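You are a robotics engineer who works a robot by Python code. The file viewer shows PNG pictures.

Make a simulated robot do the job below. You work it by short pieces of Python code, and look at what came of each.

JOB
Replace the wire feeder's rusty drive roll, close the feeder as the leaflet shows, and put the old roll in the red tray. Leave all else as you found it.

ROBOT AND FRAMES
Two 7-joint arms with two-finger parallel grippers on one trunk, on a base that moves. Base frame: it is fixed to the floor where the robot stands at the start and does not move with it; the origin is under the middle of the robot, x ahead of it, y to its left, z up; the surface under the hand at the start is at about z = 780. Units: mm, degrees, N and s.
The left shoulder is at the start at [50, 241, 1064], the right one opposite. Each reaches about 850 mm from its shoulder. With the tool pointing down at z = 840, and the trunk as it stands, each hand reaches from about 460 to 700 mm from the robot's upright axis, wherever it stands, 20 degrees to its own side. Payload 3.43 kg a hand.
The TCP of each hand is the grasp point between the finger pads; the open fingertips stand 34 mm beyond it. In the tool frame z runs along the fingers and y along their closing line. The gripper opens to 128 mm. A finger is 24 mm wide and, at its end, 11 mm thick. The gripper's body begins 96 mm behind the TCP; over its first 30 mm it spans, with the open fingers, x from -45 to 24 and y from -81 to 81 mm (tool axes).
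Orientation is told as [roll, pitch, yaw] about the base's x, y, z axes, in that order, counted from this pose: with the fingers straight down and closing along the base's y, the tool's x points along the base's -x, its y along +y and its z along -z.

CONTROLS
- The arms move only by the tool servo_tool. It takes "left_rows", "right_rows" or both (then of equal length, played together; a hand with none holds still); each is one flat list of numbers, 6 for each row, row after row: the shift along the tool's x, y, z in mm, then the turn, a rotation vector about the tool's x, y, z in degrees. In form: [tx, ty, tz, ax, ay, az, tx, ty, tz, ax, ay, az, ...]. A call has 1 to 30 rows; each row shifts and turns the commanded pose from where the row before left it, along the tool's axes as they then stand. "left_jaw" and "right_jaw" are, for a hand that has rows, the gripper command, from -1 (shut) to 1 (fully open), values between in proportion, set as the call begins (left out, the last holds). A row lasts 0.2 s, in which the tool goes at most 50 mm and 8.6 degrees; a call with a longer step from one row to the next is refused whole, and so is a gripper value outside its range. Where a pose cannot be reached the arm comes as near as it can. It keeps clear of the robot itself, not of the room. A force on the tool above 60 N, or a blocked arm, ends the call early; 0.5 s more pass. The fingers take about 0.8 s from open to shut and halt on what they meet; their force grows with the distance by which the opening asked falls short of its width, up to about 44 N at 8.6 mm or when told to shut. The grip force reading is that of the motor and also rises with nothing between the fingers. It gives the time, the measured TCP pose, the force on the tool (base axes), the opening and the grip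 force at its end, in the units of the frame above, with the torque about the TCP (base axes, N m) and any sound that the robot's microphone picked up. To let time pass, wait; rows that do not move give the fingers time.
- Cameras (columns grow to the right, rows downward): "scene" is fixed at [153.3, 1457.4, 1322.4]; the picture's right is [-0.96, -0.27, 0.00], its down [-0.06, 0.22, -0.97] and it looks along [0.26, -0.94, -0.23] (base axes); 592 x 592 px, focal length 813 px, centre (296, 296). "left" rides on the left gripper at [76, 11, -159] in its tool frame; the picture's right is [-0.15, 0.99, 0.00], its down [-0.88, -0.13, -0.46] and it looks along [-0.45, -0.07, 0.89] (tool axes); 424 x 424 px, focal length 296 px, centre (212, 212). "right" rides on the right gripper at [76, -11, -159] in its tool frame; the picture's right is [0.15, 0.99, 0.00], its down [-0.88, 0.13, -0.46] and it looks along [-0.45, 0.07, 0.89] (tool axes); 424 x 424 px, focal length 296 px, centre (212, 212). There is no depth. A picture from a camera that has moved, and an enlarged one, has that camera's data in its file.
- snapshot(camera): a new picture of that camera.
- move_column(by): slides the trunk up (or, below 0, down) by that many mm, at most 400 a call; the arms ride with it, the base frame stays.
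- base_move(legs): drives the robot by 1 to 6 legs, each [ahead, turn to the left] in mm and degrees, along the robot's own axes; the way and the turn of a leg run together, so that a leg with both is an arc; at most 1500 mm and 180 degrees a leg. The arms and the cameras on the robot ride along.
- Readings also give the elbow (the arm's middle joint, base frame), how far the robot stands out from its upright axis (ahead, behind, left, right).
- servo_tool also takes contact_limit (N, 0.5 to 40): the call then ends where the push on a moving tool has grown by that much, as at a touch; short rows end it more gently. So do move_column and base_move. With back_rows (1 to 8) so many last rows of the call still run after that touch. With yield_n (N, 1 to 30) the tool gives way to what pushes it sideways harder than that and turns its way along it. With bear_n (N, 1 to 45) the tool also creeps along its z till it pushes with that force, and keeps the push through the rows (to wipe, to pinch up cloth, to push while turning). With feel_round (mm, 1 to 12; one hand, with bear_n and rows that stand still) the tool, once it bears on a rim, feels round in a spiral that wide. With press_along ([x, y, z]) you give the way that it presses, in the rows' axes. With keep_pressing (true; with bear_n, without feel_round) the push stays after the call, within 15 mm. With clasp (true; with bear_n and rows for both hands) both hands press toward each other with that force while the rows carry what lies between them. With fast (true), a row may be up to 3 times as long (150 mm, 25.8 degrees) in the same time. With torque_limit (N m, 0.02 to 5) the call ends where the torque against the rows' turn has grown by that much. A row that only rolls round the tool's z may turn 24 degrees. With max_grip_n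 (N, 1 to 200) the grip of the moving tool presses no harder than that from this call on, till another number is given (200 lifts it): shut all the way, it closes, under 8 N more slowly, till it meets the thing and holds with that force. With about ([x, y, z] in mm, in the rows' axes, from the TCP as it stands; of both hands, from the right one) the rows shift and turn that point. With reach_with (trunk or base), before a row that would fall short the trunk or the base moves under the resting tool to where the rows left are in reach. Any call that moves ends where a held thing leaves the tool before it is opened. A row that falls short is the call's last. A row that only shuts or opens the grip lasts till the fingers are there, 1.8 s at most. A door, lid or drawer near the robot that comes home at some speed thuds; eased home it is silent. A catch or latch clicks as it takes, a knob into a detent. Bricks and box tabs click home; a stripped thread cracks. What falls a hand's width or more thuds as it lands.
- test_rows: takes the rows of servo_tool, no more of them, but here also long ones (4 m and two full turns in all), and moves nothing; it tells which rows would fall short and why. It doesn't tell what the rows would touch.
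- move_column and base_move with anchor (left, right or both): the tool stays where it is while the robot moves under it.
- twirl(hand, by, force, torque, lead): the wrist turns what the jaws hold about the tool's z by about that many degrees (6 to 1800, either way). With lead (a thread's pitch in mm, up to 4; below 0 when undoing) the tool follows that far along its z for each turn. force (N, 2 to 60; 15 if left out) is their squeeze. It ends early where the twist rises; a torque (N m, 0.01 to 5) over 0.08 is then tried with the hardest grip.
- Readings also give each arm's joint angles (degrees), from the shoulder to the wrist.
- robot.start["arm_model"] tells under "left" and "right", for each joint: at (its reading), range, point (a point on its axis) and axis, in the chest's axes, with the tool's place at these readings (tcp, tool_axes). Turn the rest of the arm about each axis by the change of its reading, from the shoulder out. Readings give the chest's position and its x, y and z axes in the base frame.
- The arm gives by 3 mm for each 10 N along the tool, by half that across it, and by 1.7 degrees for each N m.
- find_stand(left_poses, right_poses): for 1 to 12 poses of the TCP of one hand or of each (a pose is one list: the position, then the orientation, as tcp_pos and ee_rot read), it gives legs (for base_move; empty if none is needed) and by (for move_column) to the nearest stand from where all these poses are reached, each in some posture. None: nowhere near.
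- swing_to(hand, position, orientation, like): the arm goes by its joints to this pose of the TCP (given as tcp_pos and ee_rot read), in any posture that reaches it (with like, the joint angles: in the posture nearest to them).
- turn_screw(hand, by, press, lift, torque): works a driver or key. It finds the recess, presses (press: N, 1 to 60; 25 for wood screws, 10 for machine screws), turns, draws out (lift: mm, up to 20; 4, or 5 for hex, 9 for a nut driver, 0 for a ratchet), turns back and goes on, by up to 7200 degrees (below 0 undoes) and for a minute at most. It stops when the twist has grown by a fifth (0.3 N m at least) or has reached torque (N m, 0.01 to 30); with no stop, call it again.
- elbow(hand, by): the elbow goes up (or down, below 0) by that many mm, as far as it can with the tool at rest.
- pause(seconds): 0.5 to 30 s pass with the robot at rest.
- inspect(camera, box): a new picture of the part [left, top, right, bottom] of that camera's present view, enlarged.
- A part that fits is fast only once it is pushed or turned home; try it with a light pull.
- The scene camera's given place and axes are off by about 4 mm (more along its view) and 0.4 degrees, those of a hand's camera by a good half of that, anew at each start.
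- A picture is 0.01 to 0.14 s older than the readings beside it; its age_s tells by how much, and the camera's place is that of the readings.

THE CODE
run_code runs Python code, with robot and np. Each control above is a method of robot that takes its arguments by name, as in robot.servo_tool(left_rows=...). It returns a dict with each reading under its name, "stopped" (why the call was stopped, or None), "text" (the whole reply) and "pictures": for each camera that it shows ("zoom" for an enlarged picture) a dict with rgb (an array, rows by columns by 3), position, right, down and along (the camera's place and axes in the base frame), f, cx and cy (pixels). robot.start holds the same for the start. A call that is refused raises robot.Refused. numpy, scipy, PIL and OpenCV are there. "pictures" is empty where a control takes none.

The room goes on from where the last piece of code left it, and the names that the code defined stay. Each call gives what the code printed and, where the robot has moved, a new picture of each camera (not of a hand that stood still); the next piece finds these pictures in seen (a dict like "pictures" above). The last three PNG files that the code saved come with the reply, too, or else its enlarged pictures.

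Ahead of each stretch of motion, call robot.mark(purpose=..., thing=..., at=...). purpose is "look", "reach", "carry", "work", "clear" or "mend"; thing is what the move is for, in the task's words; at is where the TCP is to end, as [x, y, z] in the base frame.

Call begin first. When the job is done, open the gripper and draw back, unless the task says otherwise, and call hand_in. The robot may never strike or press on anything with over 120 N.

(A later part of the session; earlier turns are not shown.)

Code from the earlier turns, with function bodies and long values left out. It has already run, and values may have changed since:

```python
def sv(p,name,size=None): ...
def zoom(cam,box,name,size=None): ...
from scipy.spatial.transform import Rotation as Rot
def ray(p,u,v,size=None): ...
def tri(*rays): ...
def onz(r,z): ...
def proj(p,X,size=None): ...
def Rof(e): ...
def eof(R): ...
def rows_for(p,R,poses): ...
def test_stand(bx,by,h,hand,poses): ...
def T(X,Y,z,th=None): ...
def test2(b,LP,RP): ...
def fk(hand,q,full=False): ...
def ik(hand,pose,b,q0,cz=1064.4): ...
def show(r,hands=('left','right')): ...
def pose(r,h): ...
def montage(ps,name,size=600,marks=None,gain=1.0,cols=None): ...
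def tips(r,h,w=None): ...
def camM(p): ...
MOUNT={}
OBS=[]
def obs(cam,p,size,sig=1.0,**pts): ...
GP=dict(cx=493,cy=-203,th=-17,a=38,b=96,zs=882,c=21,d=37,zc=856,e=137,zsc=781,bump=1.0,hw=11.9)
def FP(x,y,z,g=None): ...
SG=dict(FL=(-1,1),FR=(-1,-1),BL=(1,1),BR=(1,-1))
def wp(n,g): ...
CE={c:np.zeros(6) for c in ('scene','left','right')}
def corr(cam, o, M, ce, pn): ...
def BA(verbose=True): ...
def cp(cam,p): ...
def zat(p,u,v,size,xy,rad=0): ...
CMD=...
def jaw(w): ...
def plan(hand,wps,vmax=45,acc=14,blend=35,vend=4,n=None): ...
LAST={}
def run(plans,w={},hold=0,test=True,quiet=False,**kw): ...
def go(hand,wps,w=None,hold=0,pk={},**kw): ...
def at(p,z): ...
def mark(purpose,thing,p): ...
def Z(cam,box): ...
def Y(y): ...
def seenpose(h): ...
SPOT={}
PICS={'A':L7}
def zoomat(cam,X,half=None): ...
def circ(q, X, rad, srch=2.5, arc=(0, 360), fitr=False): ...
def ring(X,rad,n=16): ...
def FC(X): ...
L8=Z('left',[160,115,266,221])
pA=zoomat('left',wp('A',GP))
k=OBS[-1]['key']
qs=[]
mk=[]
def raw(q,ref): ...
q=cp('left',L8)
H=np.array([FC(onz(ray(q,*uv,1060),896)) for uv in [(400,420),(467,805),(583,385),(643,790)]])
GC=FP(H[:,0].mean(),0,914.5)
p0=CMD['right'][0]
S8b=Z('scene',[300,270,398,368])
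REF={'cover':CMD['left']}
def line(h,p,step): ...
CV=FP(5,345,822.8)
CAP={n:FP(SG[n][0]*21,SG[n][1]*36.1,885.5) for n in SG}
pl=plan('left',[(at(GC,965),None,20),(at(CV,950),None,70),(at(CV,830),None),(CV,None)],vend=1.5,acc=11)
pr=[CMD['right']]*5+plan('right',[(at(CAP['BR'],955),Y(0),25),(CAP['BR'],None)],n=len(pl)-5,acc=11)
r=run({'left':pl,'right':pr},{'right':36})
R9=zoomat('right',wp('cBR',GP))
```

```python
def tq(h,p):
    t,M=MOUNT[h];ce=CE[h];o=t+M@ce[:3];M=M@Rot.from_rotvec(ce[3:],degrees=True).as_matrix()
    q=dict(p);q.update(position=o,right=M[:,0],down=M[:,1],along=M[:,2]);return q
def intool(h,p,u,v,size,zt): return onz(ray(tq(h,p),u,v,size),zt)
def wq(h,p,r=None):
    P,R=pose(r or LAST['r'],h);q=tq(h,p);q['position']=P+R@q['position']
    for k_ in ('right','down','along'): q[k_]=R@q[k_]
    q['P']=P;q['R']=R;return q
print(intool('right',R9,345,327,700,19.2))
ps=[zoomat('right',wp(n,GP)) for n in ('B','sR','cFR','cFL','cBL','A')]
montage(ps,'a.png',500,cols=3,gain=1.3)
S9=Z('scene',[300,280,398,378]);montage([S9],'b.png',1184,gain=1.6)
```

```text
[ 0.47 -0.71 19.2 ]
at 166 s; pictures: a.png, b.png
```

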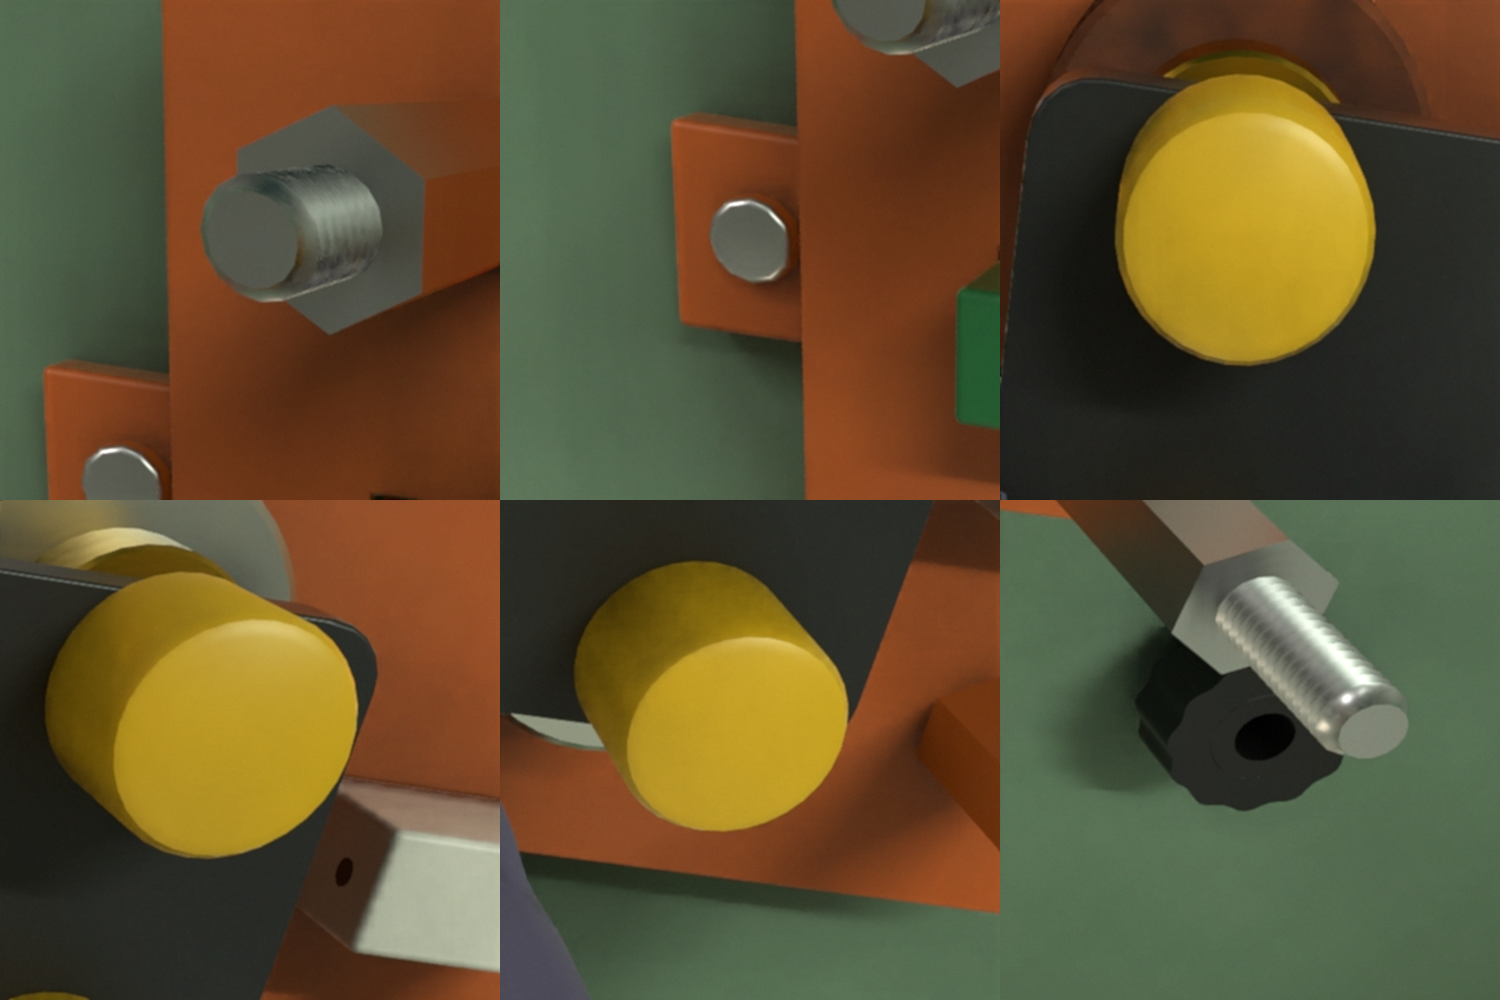

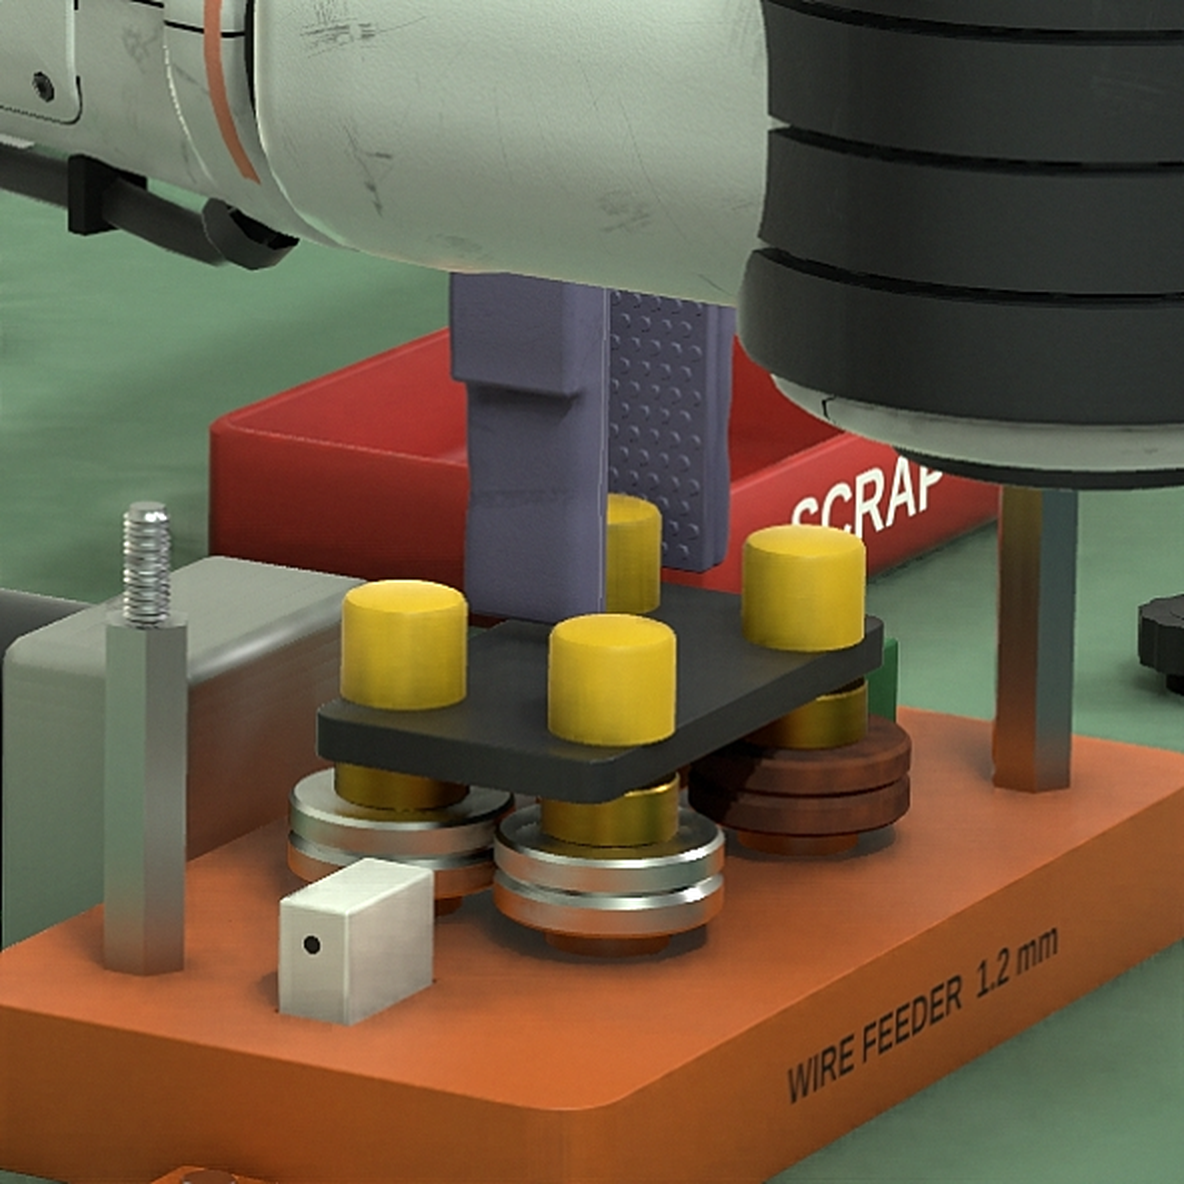

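```python
for p,n,uv in zip(ps,('B','sR','cFR','cFL','cBL','A'),[(252,238),(250,241),(245,236),(236,737),(238,734),(373,731)]): obs('right',p,500,0.8,**{n:uv})
obs('right',R9,700,cBR=(345,327))
BA();q=cp('right',R9);print(q['P'],eof(q['R']),q['R'].T@(wp('cBR',GP)-q['P']))
SPOT['cover']=pose(r,'left');REF['coverT']=CMD['left'];PICS['coverT']=Z('left',[160,135,266,241])
mark('work','back right cap',at(CAP['BR'],908))
P,R=CMD['right'];g=P+R@[0.3,-0.7,0]
p0=CMD['left'][0]
WL=FP(20,215,940)
pl=[CMD['left']]*3+plan('left',[(at(p0,885),None,25),(WL,Y(180))])
r=run({'left':pl,'right':[(g,R)]},{'left':36,'right':0},max_grip_n=200)
REF['cBR']=pose(r,'right');PICS['cBR']=Z('right',[177,152,248,223])
r=run({'right':line('right',g+[0,0,22],4.5)},contact_limit=35)
S10=Z('scene',[300,280,398,378]);montage([S10,Z('right',[177,152,248,223])],'a.png',800,gain=1.5)
```

```text
cx=490.60(0.22) cy=-202.93(0.23) th=-23.27(0.06) a=34.05(0.10) b=95.67(0.16) zs=894.24(0.32) c=19.04(0.06) d=38.53(0.08) zc=866.02(0.33) e=137.26(0.25) zsc=792.00(0.45) bump=0.35(0.14) hw=11.59(0.06)
scene [-26.9    5.31 -39.85   0.71   0.89   1.7 ]
left [ 3.5  -2.83  4.93 -1.17 -1.24  1.88]
right [ 4.42 13.71  3.89  3.86 -0.95 -2.27]
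rms 28.81 [('scene', 'A', 3.9), ('scene', 'B', 5.9), ('scene', 'sL', 15.7), ('scene', 'cFL', 12.3), ('scene', 'cBL', 5.9), ('scene', 'cFR', 7.3), ('left', 'B', 5.5), ('left', 'sL', 12.7), ('left', 'cFL', 11.2), ('left', 'cBL', 5.9), ('right', 'sR', 9.1), ('right', 'sR', 13.3), ('left', 'B', 8.8), ('left', 'sR', 27.8), ('left', 'cFR', 4.0), ('left', 'cBR', 18.9), ('left', 'A', 4.1), ('left', 'cFL', 21.9), ('left', 'cBL', 3.5), ('left', 't_p_m', 15.6), ('left', 't_m_m', 13.2), ('left', 't_p_p', 15.4), ('left', 't_m_p', 13.3), ('right', 't_p_m', 19.5), ('right', 't_m_m', 20.6), ('right', 't_p_p', 19.2), ('right', 't_m_p', 21.8), ('left', 'A', 6.0), ('left', 'sL', 18.8), ('left', 'cFL', 17.7), ('left', 'cBL', 5.1), ('left', 'cFR', 12.5), ('scene', 'f3', 2.2), ('scene', 'A', 4.9), ('right', 'B', 14.6), ('right', 'sR', 27.1), ('scene', 'f4', 2.0), ('scene', 'f5', 5.5), ('scene', 'B', 5.7), ('right', 'cFR', 8.7), ('right', 'cBR', 14.3), ('right', 'cBL', 29.2), ('left', 'cFR', 7.2), ('scene', 'f6', 2.0), ('scene', 'f7', 3.1), ('scene', 'f8', 2.1), ('left', 'A', 2.6), ('left', 'cFL', 22.5), ('left', 'B', 5.9), ('right', 'B', 3.7), ('right', 'sR', 36.2), ('right', 'cFR', 99.0), ('right', 'cFL', 85.9), ('right', 'cBL', 107.1), ('right', 'A', 7.1), ('right', 'cBR', 103.5)]
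[ 487.74 -239.67  867.78] [ -1.55   1.51 -12.54] [-6.39 -4.88  1.72]
left rows 21 read-cmd [-0.71 -0.77 -1.5 ] [0.26 0.11 0.17]
right rows 21 read-cmd [ 0.11  0.98 -0.5 ] [0.18 0.26 0.01]
t=171.2 stop=None
 l p=[593.2, -14.1, 938.5] e=[-0.2, -0.2, 156.9] F=[-0.2, 0.7, 0.2] M=[0.0, -0.01, 0.0] w=36.2 g=0.1 q=[98, 30, -83, 79, -85, 103, 27]
 r p=[498.4, -239.7, 885.0] e=[0.1, 0.3, -16.8] F=[0.2, 1.0, -0.8] M=[-0.03, -0.02, 0.03] w=20.8 g=44.3 q=[96, 22, -87, 98, -84, 94, -87]
  left joints allow a turn about the tool's z of: [190.0, -140.0] | right joints allow a turn about the tool's z of: [260.0, -80.0]
right rows 5 read-cmd [-0.69  0.58  0.1 ] [0.25 0.13 0.01]
t=172.6 stop=None
 r p=[497.6, -240.1, 907.6] e=[0.2, 0.2, -16.8] F=[0.0, 0.4, 0.0] M=[-0.05, 0.04, -0.02] w=20.8 g=44.3 q=[99, 22, -86, 97, -81, 96, -88]
  right joints allow a turn about the tool's z of: [290.0, -80.0] | heard: pop
at 173 s; pictures: scene, right, left, a.png
```

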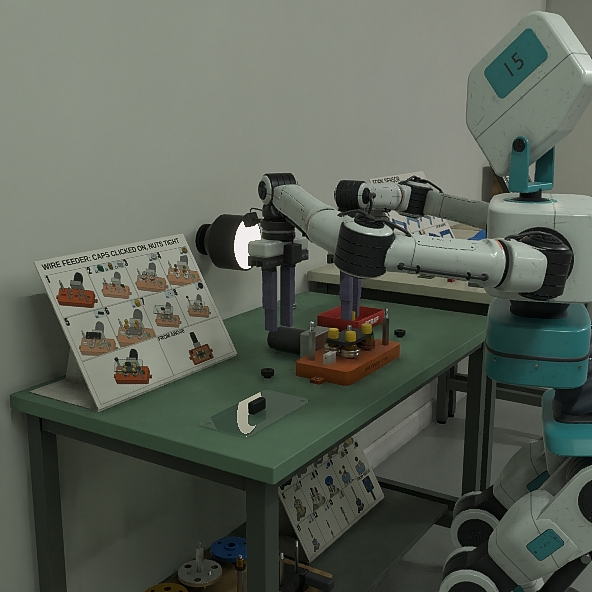

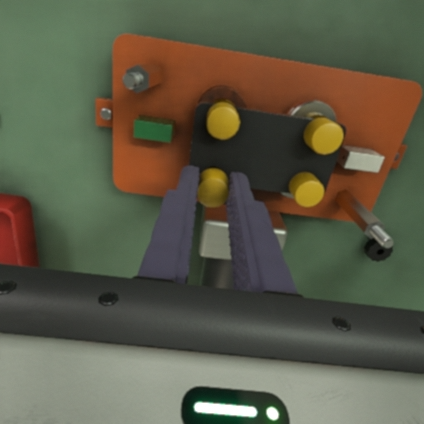

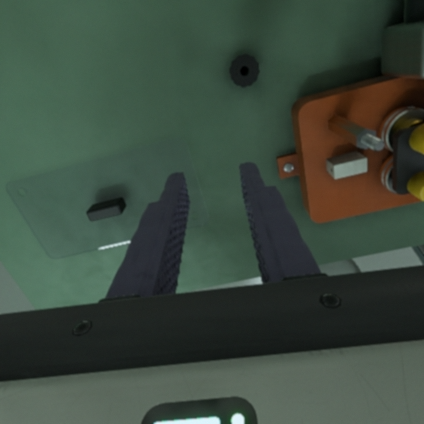

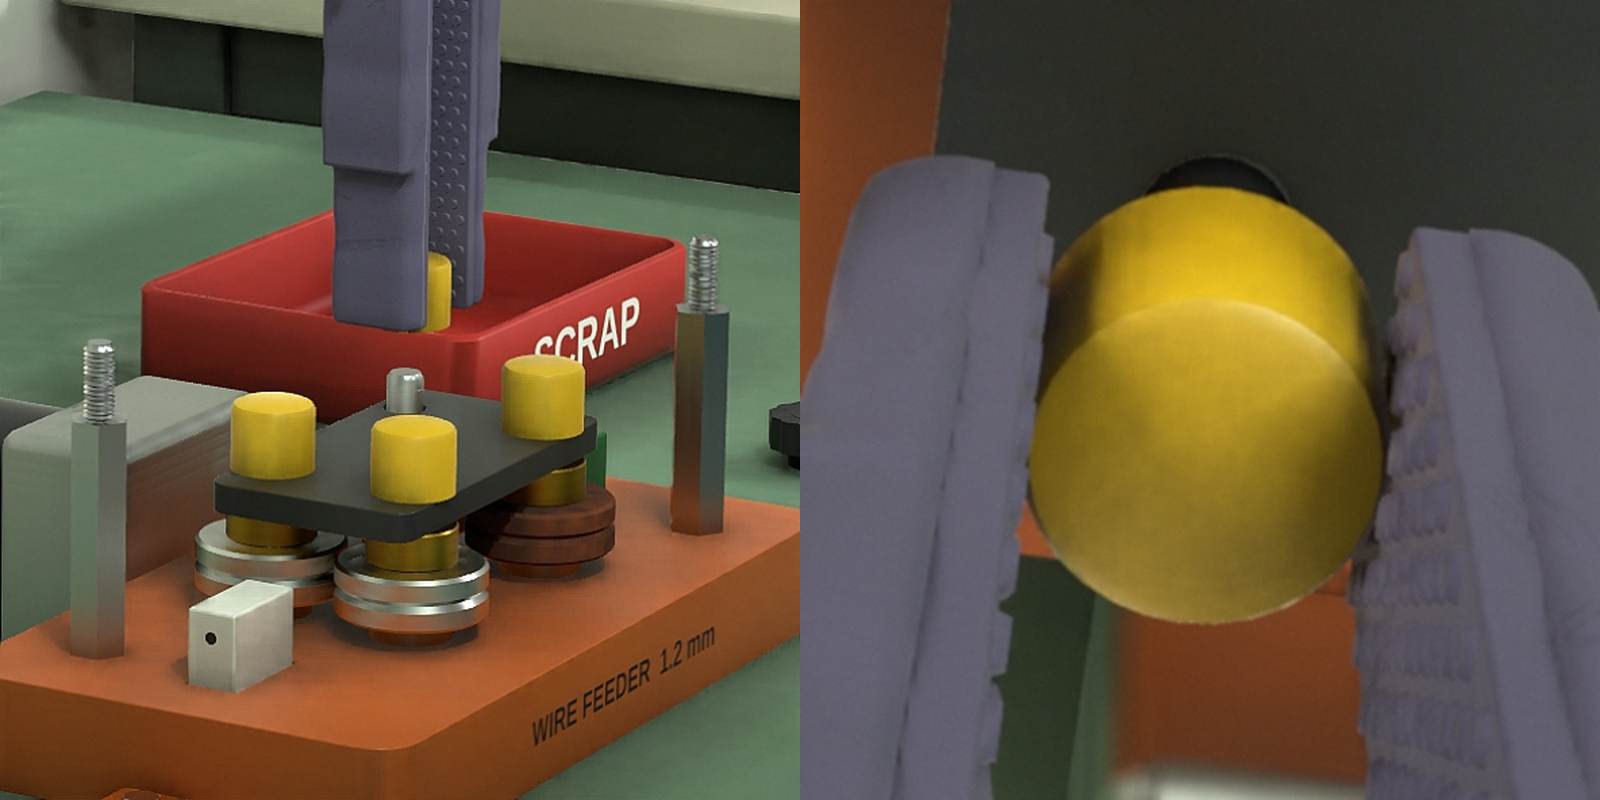

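```python
del OBS[-7:]
for p,n,uv in zip(ps,('B','sR','cFR','cFL','cBL','A'),[(252,238),(250,241),(245,237.5),(236,238),(237,235),(373,231)]): obs('right',p,500,0.8,**{n:uv})
obs('right',R9,700,cBR=(345,329))
BA();q=cp('right',R9);print(q['P'],eof(q['R']),q['R'].T@(wp('cBR',GP)-q['P']))
assert abs(GP['th']+16.8)<.3 and abs(GP['cx']-489)<1
TS={'BR':FP(40,-190,817.6),'FR':FP(-5,-190,817.6),'BL':FP(35,190,817.6),'FL':FP(-20,190,817.6)}
CAP={n:FP(SG[n][0]*21,SG[n][1]*36.1,885.0) for n in SG}
def sync(h,gain=0.6):
    P,R=pose(LAST['r'],h);p,Q=CMD[h];CMD[h]=(p+gain*(P-p),Rot.from_rotvec(gain*Rot.from_matrix(R@Q.T).as_rotvec()).as_matrix()@Q)
YH={'left':180,'right':0}
def swapstep(h,spot,o,tgt,w=36,zc=940,delay=2):
    # hand h carries to spot, the other hand o goes to tgt
    a=plan(h,[(at(CMD[h][0],zc),None,22),(at(spot,zc-15),Y(YH[h]),45),(spot,None)],vend=1.5,acc=11)
    b=[CMD[o]]*delay+plan(o,[(at(CMD[o][0],max(zc,CMD[o][0][2]+.1)),None,45),(at(tgt,zc+5),Y(YH[o]),22),(tgt,None)],acc=12)
    return run({h:a,o:b},{o:w})
sync('left',.8);sync('right')
mark('carry','back right cap',TS['BR'])
r=swapstep('right',TS['BR'],'left',CAP['BL'])
L10=Z('left',[177,152,248,223]);PICS['cBRT']=Z('right',[177,152,248,223])
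montage([tq('left',L10),PICS['cBRT'],zoomat('scene',at(TS['BR'],800))],'a.png',600,[ring([0,0,19],10.4,8),None,None],gain=1.3)
```

```text
cx=489.02(0.22) cy=-199.50(0.23) th=-16.81(0.06) a=40.23(0.11) b=92.24(0.16) zs=892.55(0.32) c=20.93(0.06) d=36.23(0.07) zc=866.12(0.33) e=137.66(0.25) zsc=790.43(0.45) bump=1.15(0.14) hw=11.81(0.06)
scene [-0.93 -0.99 -6.4   0.26  0.16 -0.04]
left [-0.53  1.42  3.44 -0.04 -0.09  0.19]
right [-0.12 -0.11 -0.95 -0.11 -0.12  0.12]
rms 1.11 [('left', 'cFL', 3.0), ('scene', 'f4', 2.4)]
[ 499.16 -239.56  885.38] [  0.05   0.31 -16.75] [ 0.26 -0.83 19.26]
right rows 11 read-cmd [0.15 0.74 2.5 ] [0.25 0.13 0.01]
left rows 11 read-cmd [-0.16  2.41 -0.3 ] [-0.32 -0.01 -0.39]
t=175.3 stop=None
 r p=[472.5, -392.2, 820.1] e=[0.2, 0.2, -16.8] F=[-0.2, -0.4, -0.9] M=[0.04, 0.02, 0.0] w=20.8 g=43.7 q=[89, 51, -90, 116, -91, 89, -99]
 l p=[519.4, -168.6, 884.7] e=[0.3, 0.1, 162.8] F=[-0.3, 0.4, 0.4] M=[-0.02, -0.02, 0.0] w=36.2 g=0.0 q=[96, 14, -87, 88, -85, 95, 57]
  left joints allow a turn about the tool's z of: [230.0, -110.0] | right joints allow a turn about the tool's z of: [270.0, -70.0]
at 175 s; pictures: scene, right, left, a.png
```

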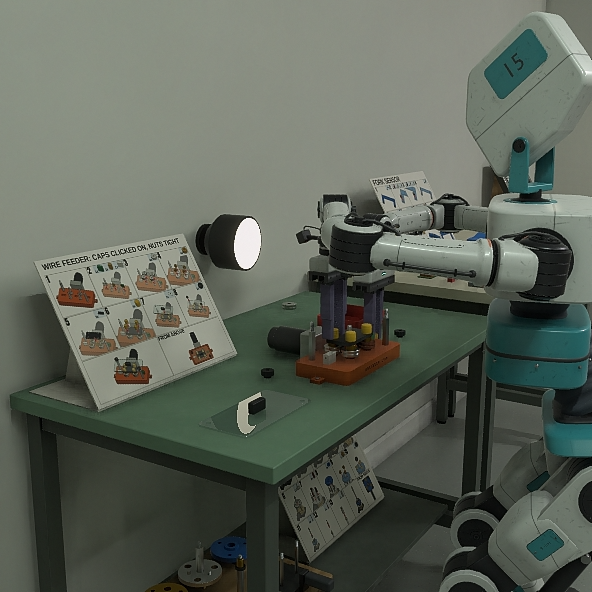

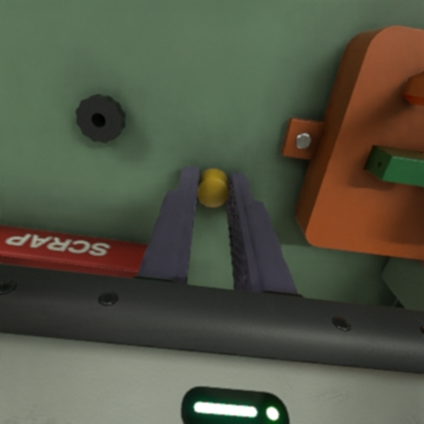

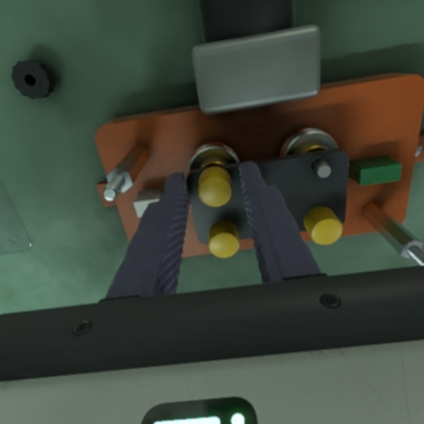

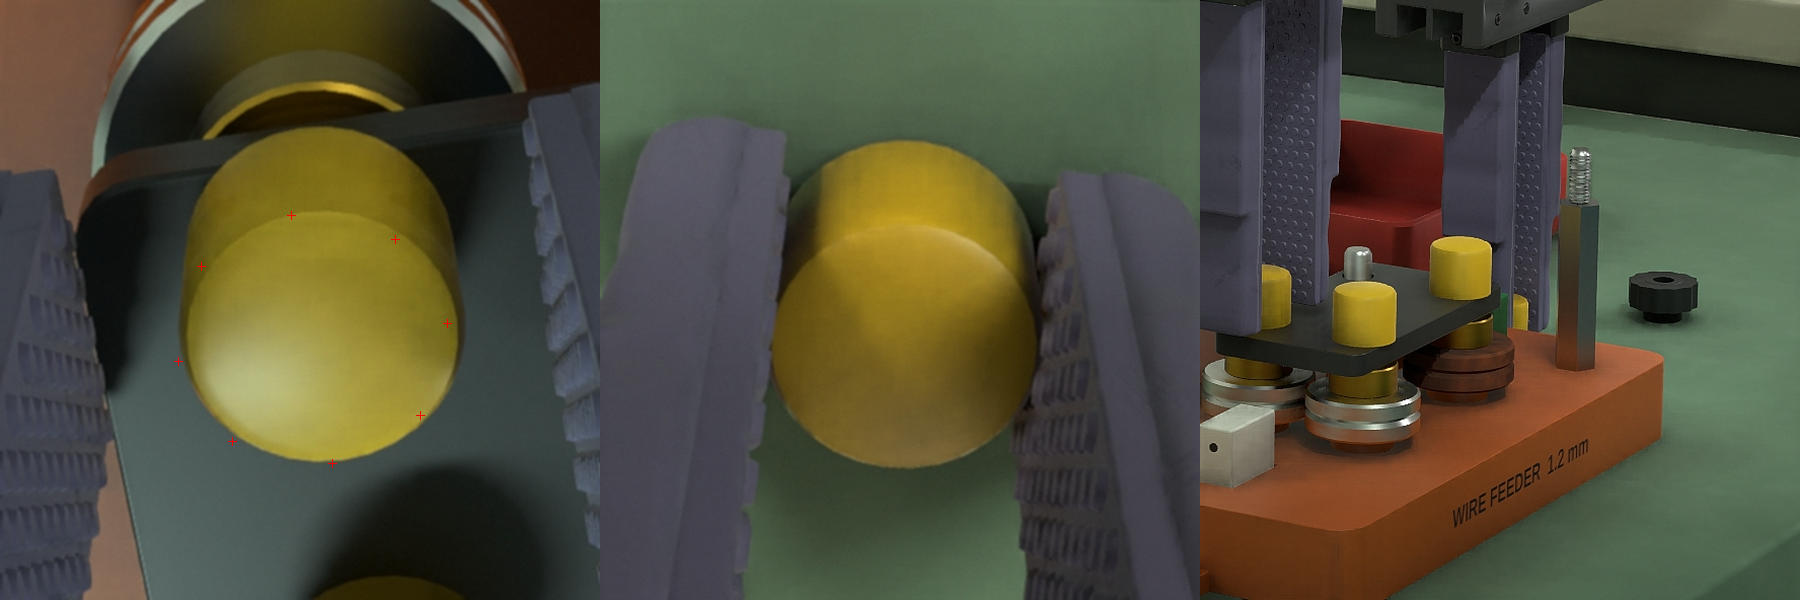

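```python
def touch(h,d=8,step=1.2,lim=2.5,**kw):
    p0,R=CMD[h];r=run({h:line(h,p0-[0,0,d],step)},contact_limit=lim,quiet=True,**kw)
    if r['stopped']: CMD[h]=(at(p0,r[h+'_tcp_pos'][2]),R)
    ex=[l for l in r['text'].split('\n') if l.startswith('heard')]
    print('touch',h,'stopped' if r['stopped'] else 'NO CONTACT',r[h+'_tcp_pos'],r[h+'_ft_force'],r[h+'_torque'],ex)
    return r
def HZ(h): return Z(h,[177,152,248,223])
r=touch('right',6);SPOT['BR']=(CMD['right'],pose(r,'right'))
d=intool('left',L10,323,337,600,19);print(d)
mark('work','back left cap',at(CAP['BL'],908))
def grip_and_release(h,d,o,zup=900,wo=36):
    P,R=CMD[h];g=P+R@[d[0],d[1],0]
    po=[CMD[o]]*3+plan(o,[(at(CMD[o][0],zup),None)],acc=12)
    return run({h:[(g,R)],o:po},{h:0,o:wo})
r=grip_and_release('left',d,'right');REF['cBL']=(CMD['left'],pose(r,'left'));PICS['cBL']=HZ('left')
r=run({'left':line('left',CMD['left'][0]+[0,0,18],4.5)},contact_limit=35)
assert not r['stopped'] and r['left_width']>18
mark('carry','back left cap',TS['BL'])
r=swapstep('left',TS['BL']+[0,0,3],'right',CAP['FR'])
r=touch('left');SPOT['BL']=(CMD['left'],pose(r,'left'))
R10=HZ('right');PICS['cBLT']=HZ('left')
montage([tq('right',R10),PICS['cBLT'],Z('scene',[260,280,420,440])],'a.png',600,[ring([0,0,19],10.4,8),None,None],gain=1.3)
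```

```text
touch right stopped [473.4, -392.3, 816.5] [0.1, -0.4, 0.0] [0.02, -0.03, 0.01] []
[ 0.34  0.86 19.  ]
left rows 9 read-cmd [-0.64  1.93 -1.1 ] [-0.32 -0.01 -0.39]
right rows 9 read-cmd [ 1.75 -1.76  0.9 ] [0.25 0.13 0.01]
t=179.2 stop=None
 l p=[519.0, -170.0, 883.9] e=[0.3, 0.1, 162.8] F=[0.1, -0.5, 0.1] M=[0.02, 0.01, 0.01] w=20.8 g=43.6 q=[96, 14, -87, 88, -85, 95, 57]
 r p=[474.1, -394.7, 900.9] e=[0.2, 0.2, -16.8] F=[0.3, 0.5, -0.6] M=[0.0, 0.02, 0.03] w=35.7 g=0.0 q=[96, 50, -84, 114, -82, 99, -99]
  left joints allow a turn about the tool's z of: [230.0, -110.0] | right joints allow a turn about the tool's z of: [270.0, -70.0]
left rows 4 read-cmd [-0.84  2.23  0.1 ] [-0.32 -0.01 -0.39]
t=180.4 stop=None
 l p=[518.8, -169.7, 903.1] e=[0.3, 0.1, 162.8] F=[0.1, 0.1, 0.5] M=[0.02, 0.01, 0.02] w=20.8 g=43.4 q=[97, 14, -86, 87, -83, 96, 57]
  left joints allow a turn about the tool's z of: [230.0, -140.0] | heard: pop
left rows 12 read-cmd [ 0.22  0.04 -1.5 ] [-0.32 -0.01 -0.39]
right rows 12 read-cmd [ 0.03 -1.22  0.2 ] [0.15 0.16 0.01]
t=183.1 stop=None
 l p=[577.7, -27.7, 819.1] e=[0.3, 0.1, 162.8] F=[-0.5, -0.9, 0.6] M=[-0.06, -0.03, -0.02] w=20.8 g=43.4 q=[88, 33, -89, 87, -91, 90, 37]
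 r p=[458.5, -229.2, 885.2] e=[0.1, 0.2, -16.8] F=[-0.5, 0.2, -0.9] M=[0.0, 0.0, -0.05] w=35.7 g=0.2 q=[97, 22, -87, 106, -82, 94, -79]
  left joints allow a turn about the tool's z of: [210.0, -130.0] | right joints allow a turn about the tool's z of: [290.0, -90.0]
touch left stopped [576.1, -27.9, 816.6] [-0.7, -0.5, 0.0] [0.0, 0.01, -0.02] []
at 185 s; pictures: scene, right, left, a.png
```

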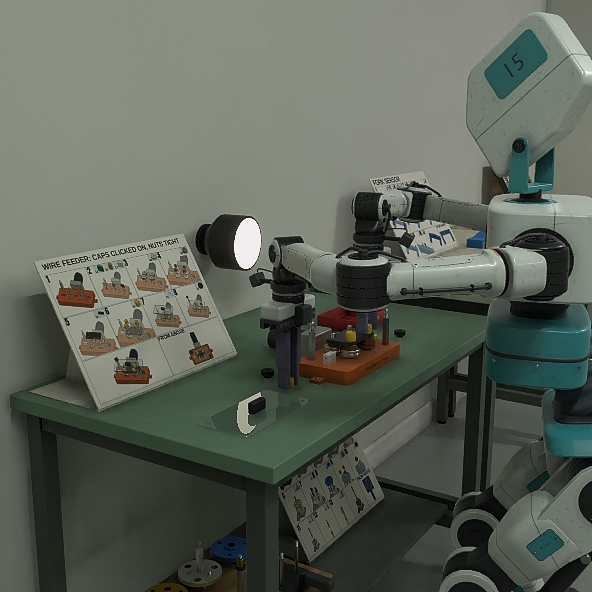

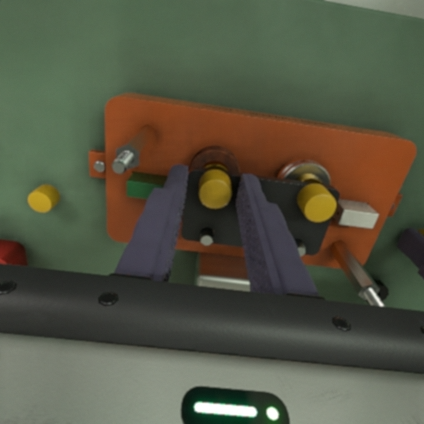

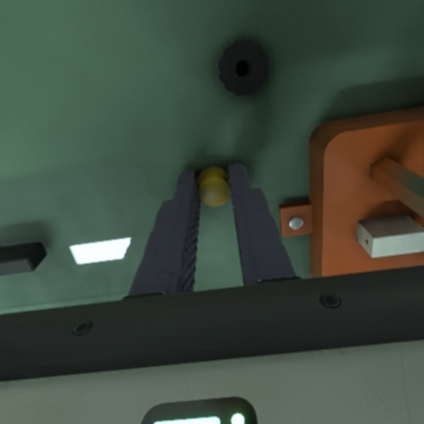

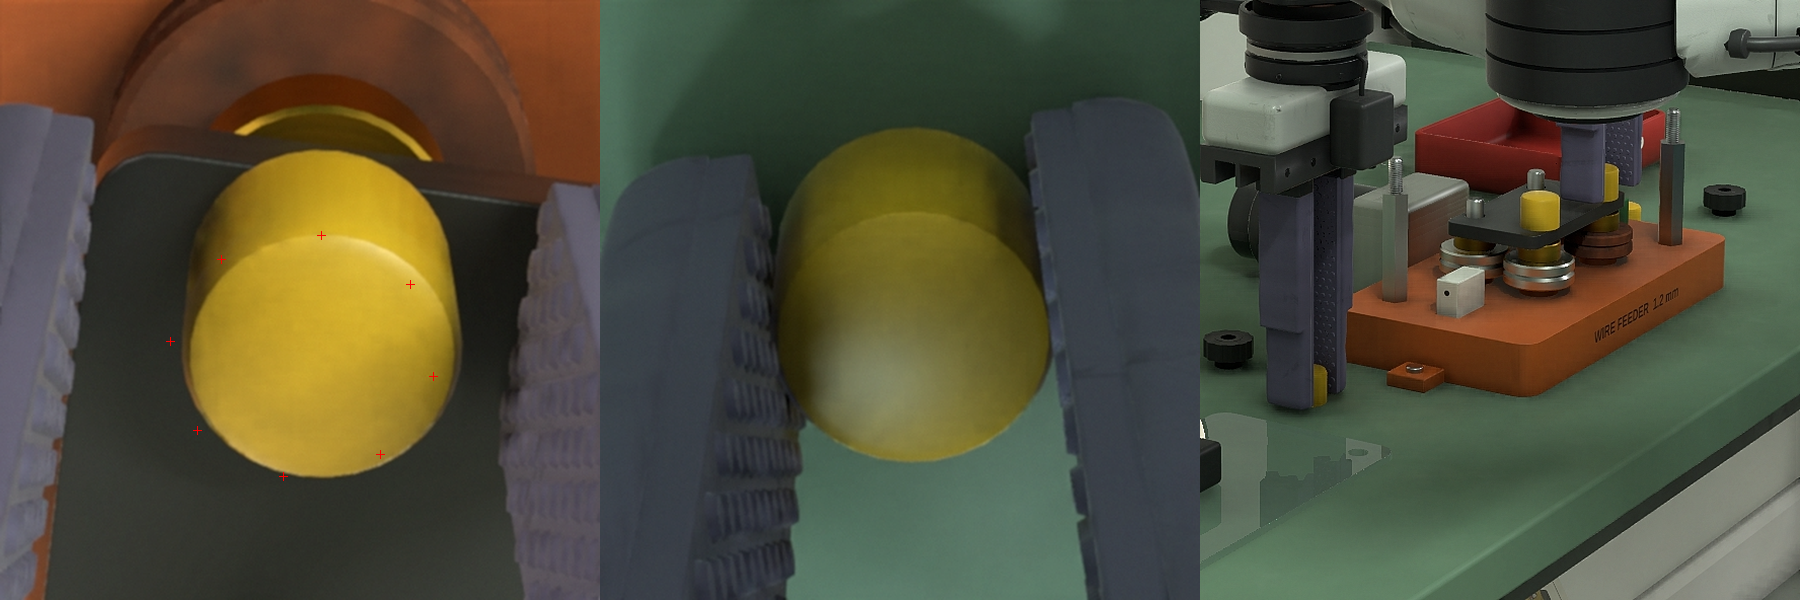

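```python
d=intool('right',R10,322,357,600,19);print(d)
mark('work','front right cap',at(CAP['FR'],903))
r=grip_and_release('right',d,'left');REF['cFR']=(CMD['right'],pose(r,'right'));PICS['cFR']=HZ('right')
r=run({'right':line('right',CMD['right'][0]+[0,0,18],4.5)},contact_limit=35)
assert not r['stopped'] and r['right_width']>18
mark('carry','front right cap',TS['FR'])
r=swapstep('right',TS['FR']+[0,0,2],'left',CAP['FL']+(REF['cBL'][0][0]-CAP['BL']))
r=touch('right');SPOT['FR']=(CMD['right'],pose(r,'right'))
L10=HZ('left');PICS['cFRT']=HZ('right')
montage([tq('left',L10),PICS['cFRT'],Z('scene',[260,280,420,440])],'a.png',600,[ring([0,0,19],10.4,8),None,None],gain=1.3)
```

```text
[ 0.38  1.5  19.  ]
right rows 9 read-cmd [-0.65 -1.07  0.7 ] [0.25 0.13 0.01]
left rows 9 read-cmd [ 1.42  1.14 -0.5 ] [-0.32 -0.01 -0.39]
t=187.0 stop=None
 r p=[457.9, -227.5, 885.7] e=[0.2, 0.2, -16.8] F=[0.5, 0.0, 0.3] M=[0.02, -0.01, 0.04] w=20.7 g=44.2 q=[97, 22, -87, 106, -82, 94, -79]
 l p=[578.9, -26.6, 899.5] e=[0.3, 0.1, 162.8] F=[0.3, -0.8, 0.5] M=[-0.02, -0.01, 0.02] w=35.8 g=0.1 q=[95, 32, -84, 85, -86, 98, 37]
  left joints allow a turn about the tool's z of: [200.0, -130.0] | right joints allow a turn about the tool's z of: [290.0, -90.0]
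right rows 4 read-cmd [ 0.15 -0.17  0.8 ] [0.25 0.13 0.01]
t=188.2 stop=None
 r p=[458.7, -226.6, 903.8] e=[0.2, 0.2, -16.8] F=[-0.4, -0.1, 0.3] M=[-0.03, -0.01, -0.02] w=20.7 g=43.8 q=[98, 22, -85, 105, -80, 96, -79]
  right joints allow a turn about the tool's z of: [290.0, -90.0] | heard: pop
right rows 12 read-cmd [ 1.83 -1.07 -0.5 ] [0.25 0.13 0.01]
left rows 12 read-cmd [-1.43  1.29  0.5 ] [-0.32 -0.01 -0.39]
t=191.0 stop=None
 r p=[431.1, -381.0, 819.1] e=[0.2, 0.2, -16.8] F=[-1.3, -0.6, -0.7] M=[0.01, 0.01, 0.03] w=20.7 g=44.3 q=[88, 52, -90, 125, -92, 90, -91]
 l p=[478.0, -158.5, 885.5] e=[0.3, 0.1, 162.8] F=[0.1, -0.6, -0.2] M=[0.02, 0.04, 0.04] w=35.8 g=0.1 q=[95, 19, -85, 100, -85, 95, 64]
  left joints allow a turn about the tool's z of: [230.0, -110.0] | right joints allow a turn about the tool's z of: [260.0, -80.0]
touch right stopped [429.2, -381.1, 816.0] [-0.1, 0.0, 0.2] [-0.02, 0.02, 0.02] []
at 193 s; pictures: scene, right, left, a.png
```

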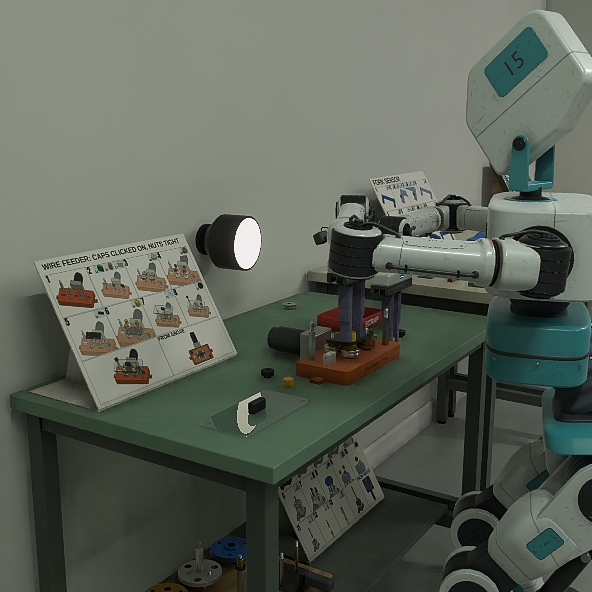

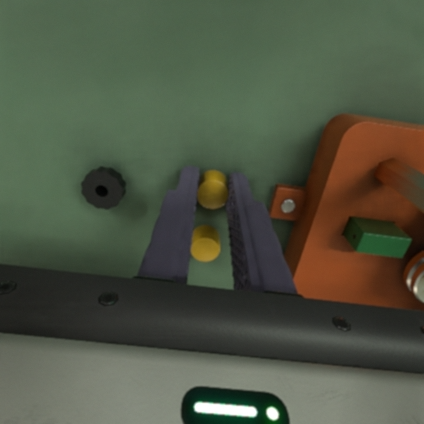

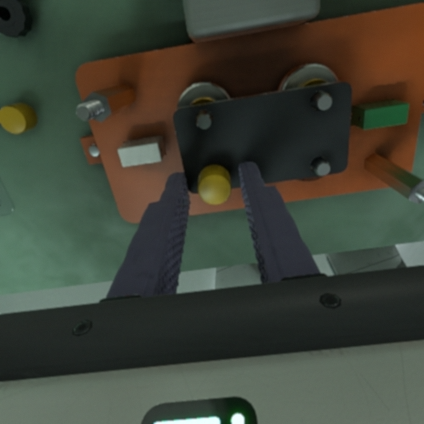

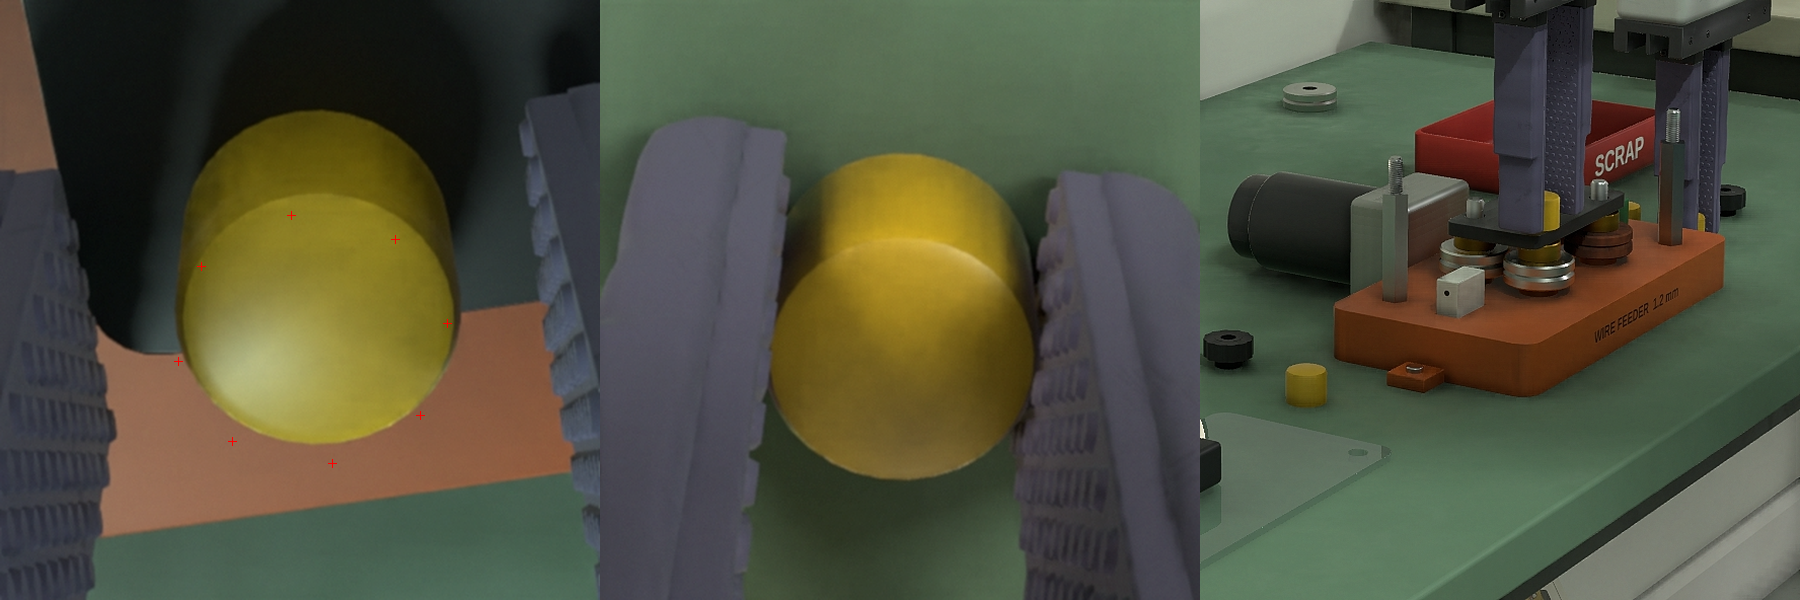

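```python
GP['zh']=858.0
psh=[zoomat('left',wp(n,GP)) for n in ('hBL','hBR','hFR','A','sL')];Lw=Z('left',[160,40,380,260]);rW=r
d=intool('left',L10,318,320,600,19);print(d)
mark('work','front left cap',at(CAP['FL'],903))
r=grip_and_release('left',d,'right',zup=935);REF['cFL']=(CMD['left'],pose(r,'left'));PICS['cFL']=HZ('left')
r=run({'left':line('left',CMD['left'][0]+[0,0,18],4.5)},contact_limit=35)
assert not r['stopped'] and r['left_width']>18
mark('carry','front left cap',TS['FL'])
r=go('left',[(at(CMD['left'][0],935),None,22),(at(TS['FL'],920),None,45),(TS['FL']+[0,0,2],None)],pk=dict(vend=1.5,acc=11))
r=touch('left');SPOT['FL']=(CMD['left'],pose(r,'left'));PICS['cFLT']=HZ('left')
montage(psh,'a.png',500,cols=3,gain=1.8);montage([Lw],'b.png',1100,gain=1.8)
S11=Z('scene',[300,280,398,378]);montage([S11],'c.png',1184,gain=1.6)
```

```text
[ 1.78  0.69 19.  ]
left rows 10 read-cmd [-0.64  1.56  1.6 ] [-0.22 -0.04 -0.39]
right rows 10 read-cmd [-0.67 -1.27  1.7 ] [0.25 0.13 0.01]
t=195.0 stop=None
 l p=[480.3, -159.4, 886.6] e=[0.2, 0.1, 162.8] F=[0.8, 2.4, -0.8] M=[0.04, -0.01, 0.0] w=20.9 g=44.2 q=[95, 18, -85, 99, -84, 95, 64]
 r p=[428.6, -381.2, 936.7] e=[0.2, 0.2, -16.8] F=[-1.2, -0.7, -0.2] M=[-0.01, -0.01, 0.02] w=36.0 g=0.1 q=[99, 51, -79, 121, -75, 102, -91]
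  left joints allow a turn about the tool's z of: [230.0, -110.0] | right joints allow a turn about the tool's z of: [270.0, -80.0]
left rows 4 read-cmd [-1.34  1.86  2.5 ] [-0.32 -0.01 -0.39]
t=196.2 stop=None
 l p=[479.6, -159.1, 905.5] e=[0.3, 0.1, 162.8] F=[1.2, 1.6, 0.2] M=[0.0, -0.01, -0.05] w=20.9 g=44.4 q=[96, 18, -84, 98, -83, 97, 64]
  left joints allow a turn about the tool's z of: [230.0, -110.0] | heard: pop
left rows 11 read-cmd [-0.43  1.13  1.2 ] [-0.32 -0.01 -0.39]
t=198.8 stop=None
 l p=[524.4, -10.7, 820.8] e=[0.3, 0.1, 162.8] F=[0.1, 0.1, 0.2] M=[0.05, 0.03, 0.02] w=20.9 g=44.5 q=[86, 41, -86, 102, -93, 91, 44]
  left joints allow a turn about the tool's z of: [210.0, -120.0]
touch left stopped [523.8, -11.2, 819.3] [-0.9, -0.4, 0.3] [0.02, 0.01, -0.02] []
at 200 s; pictures: scene, right, left, a.png, b.png, c.png
```

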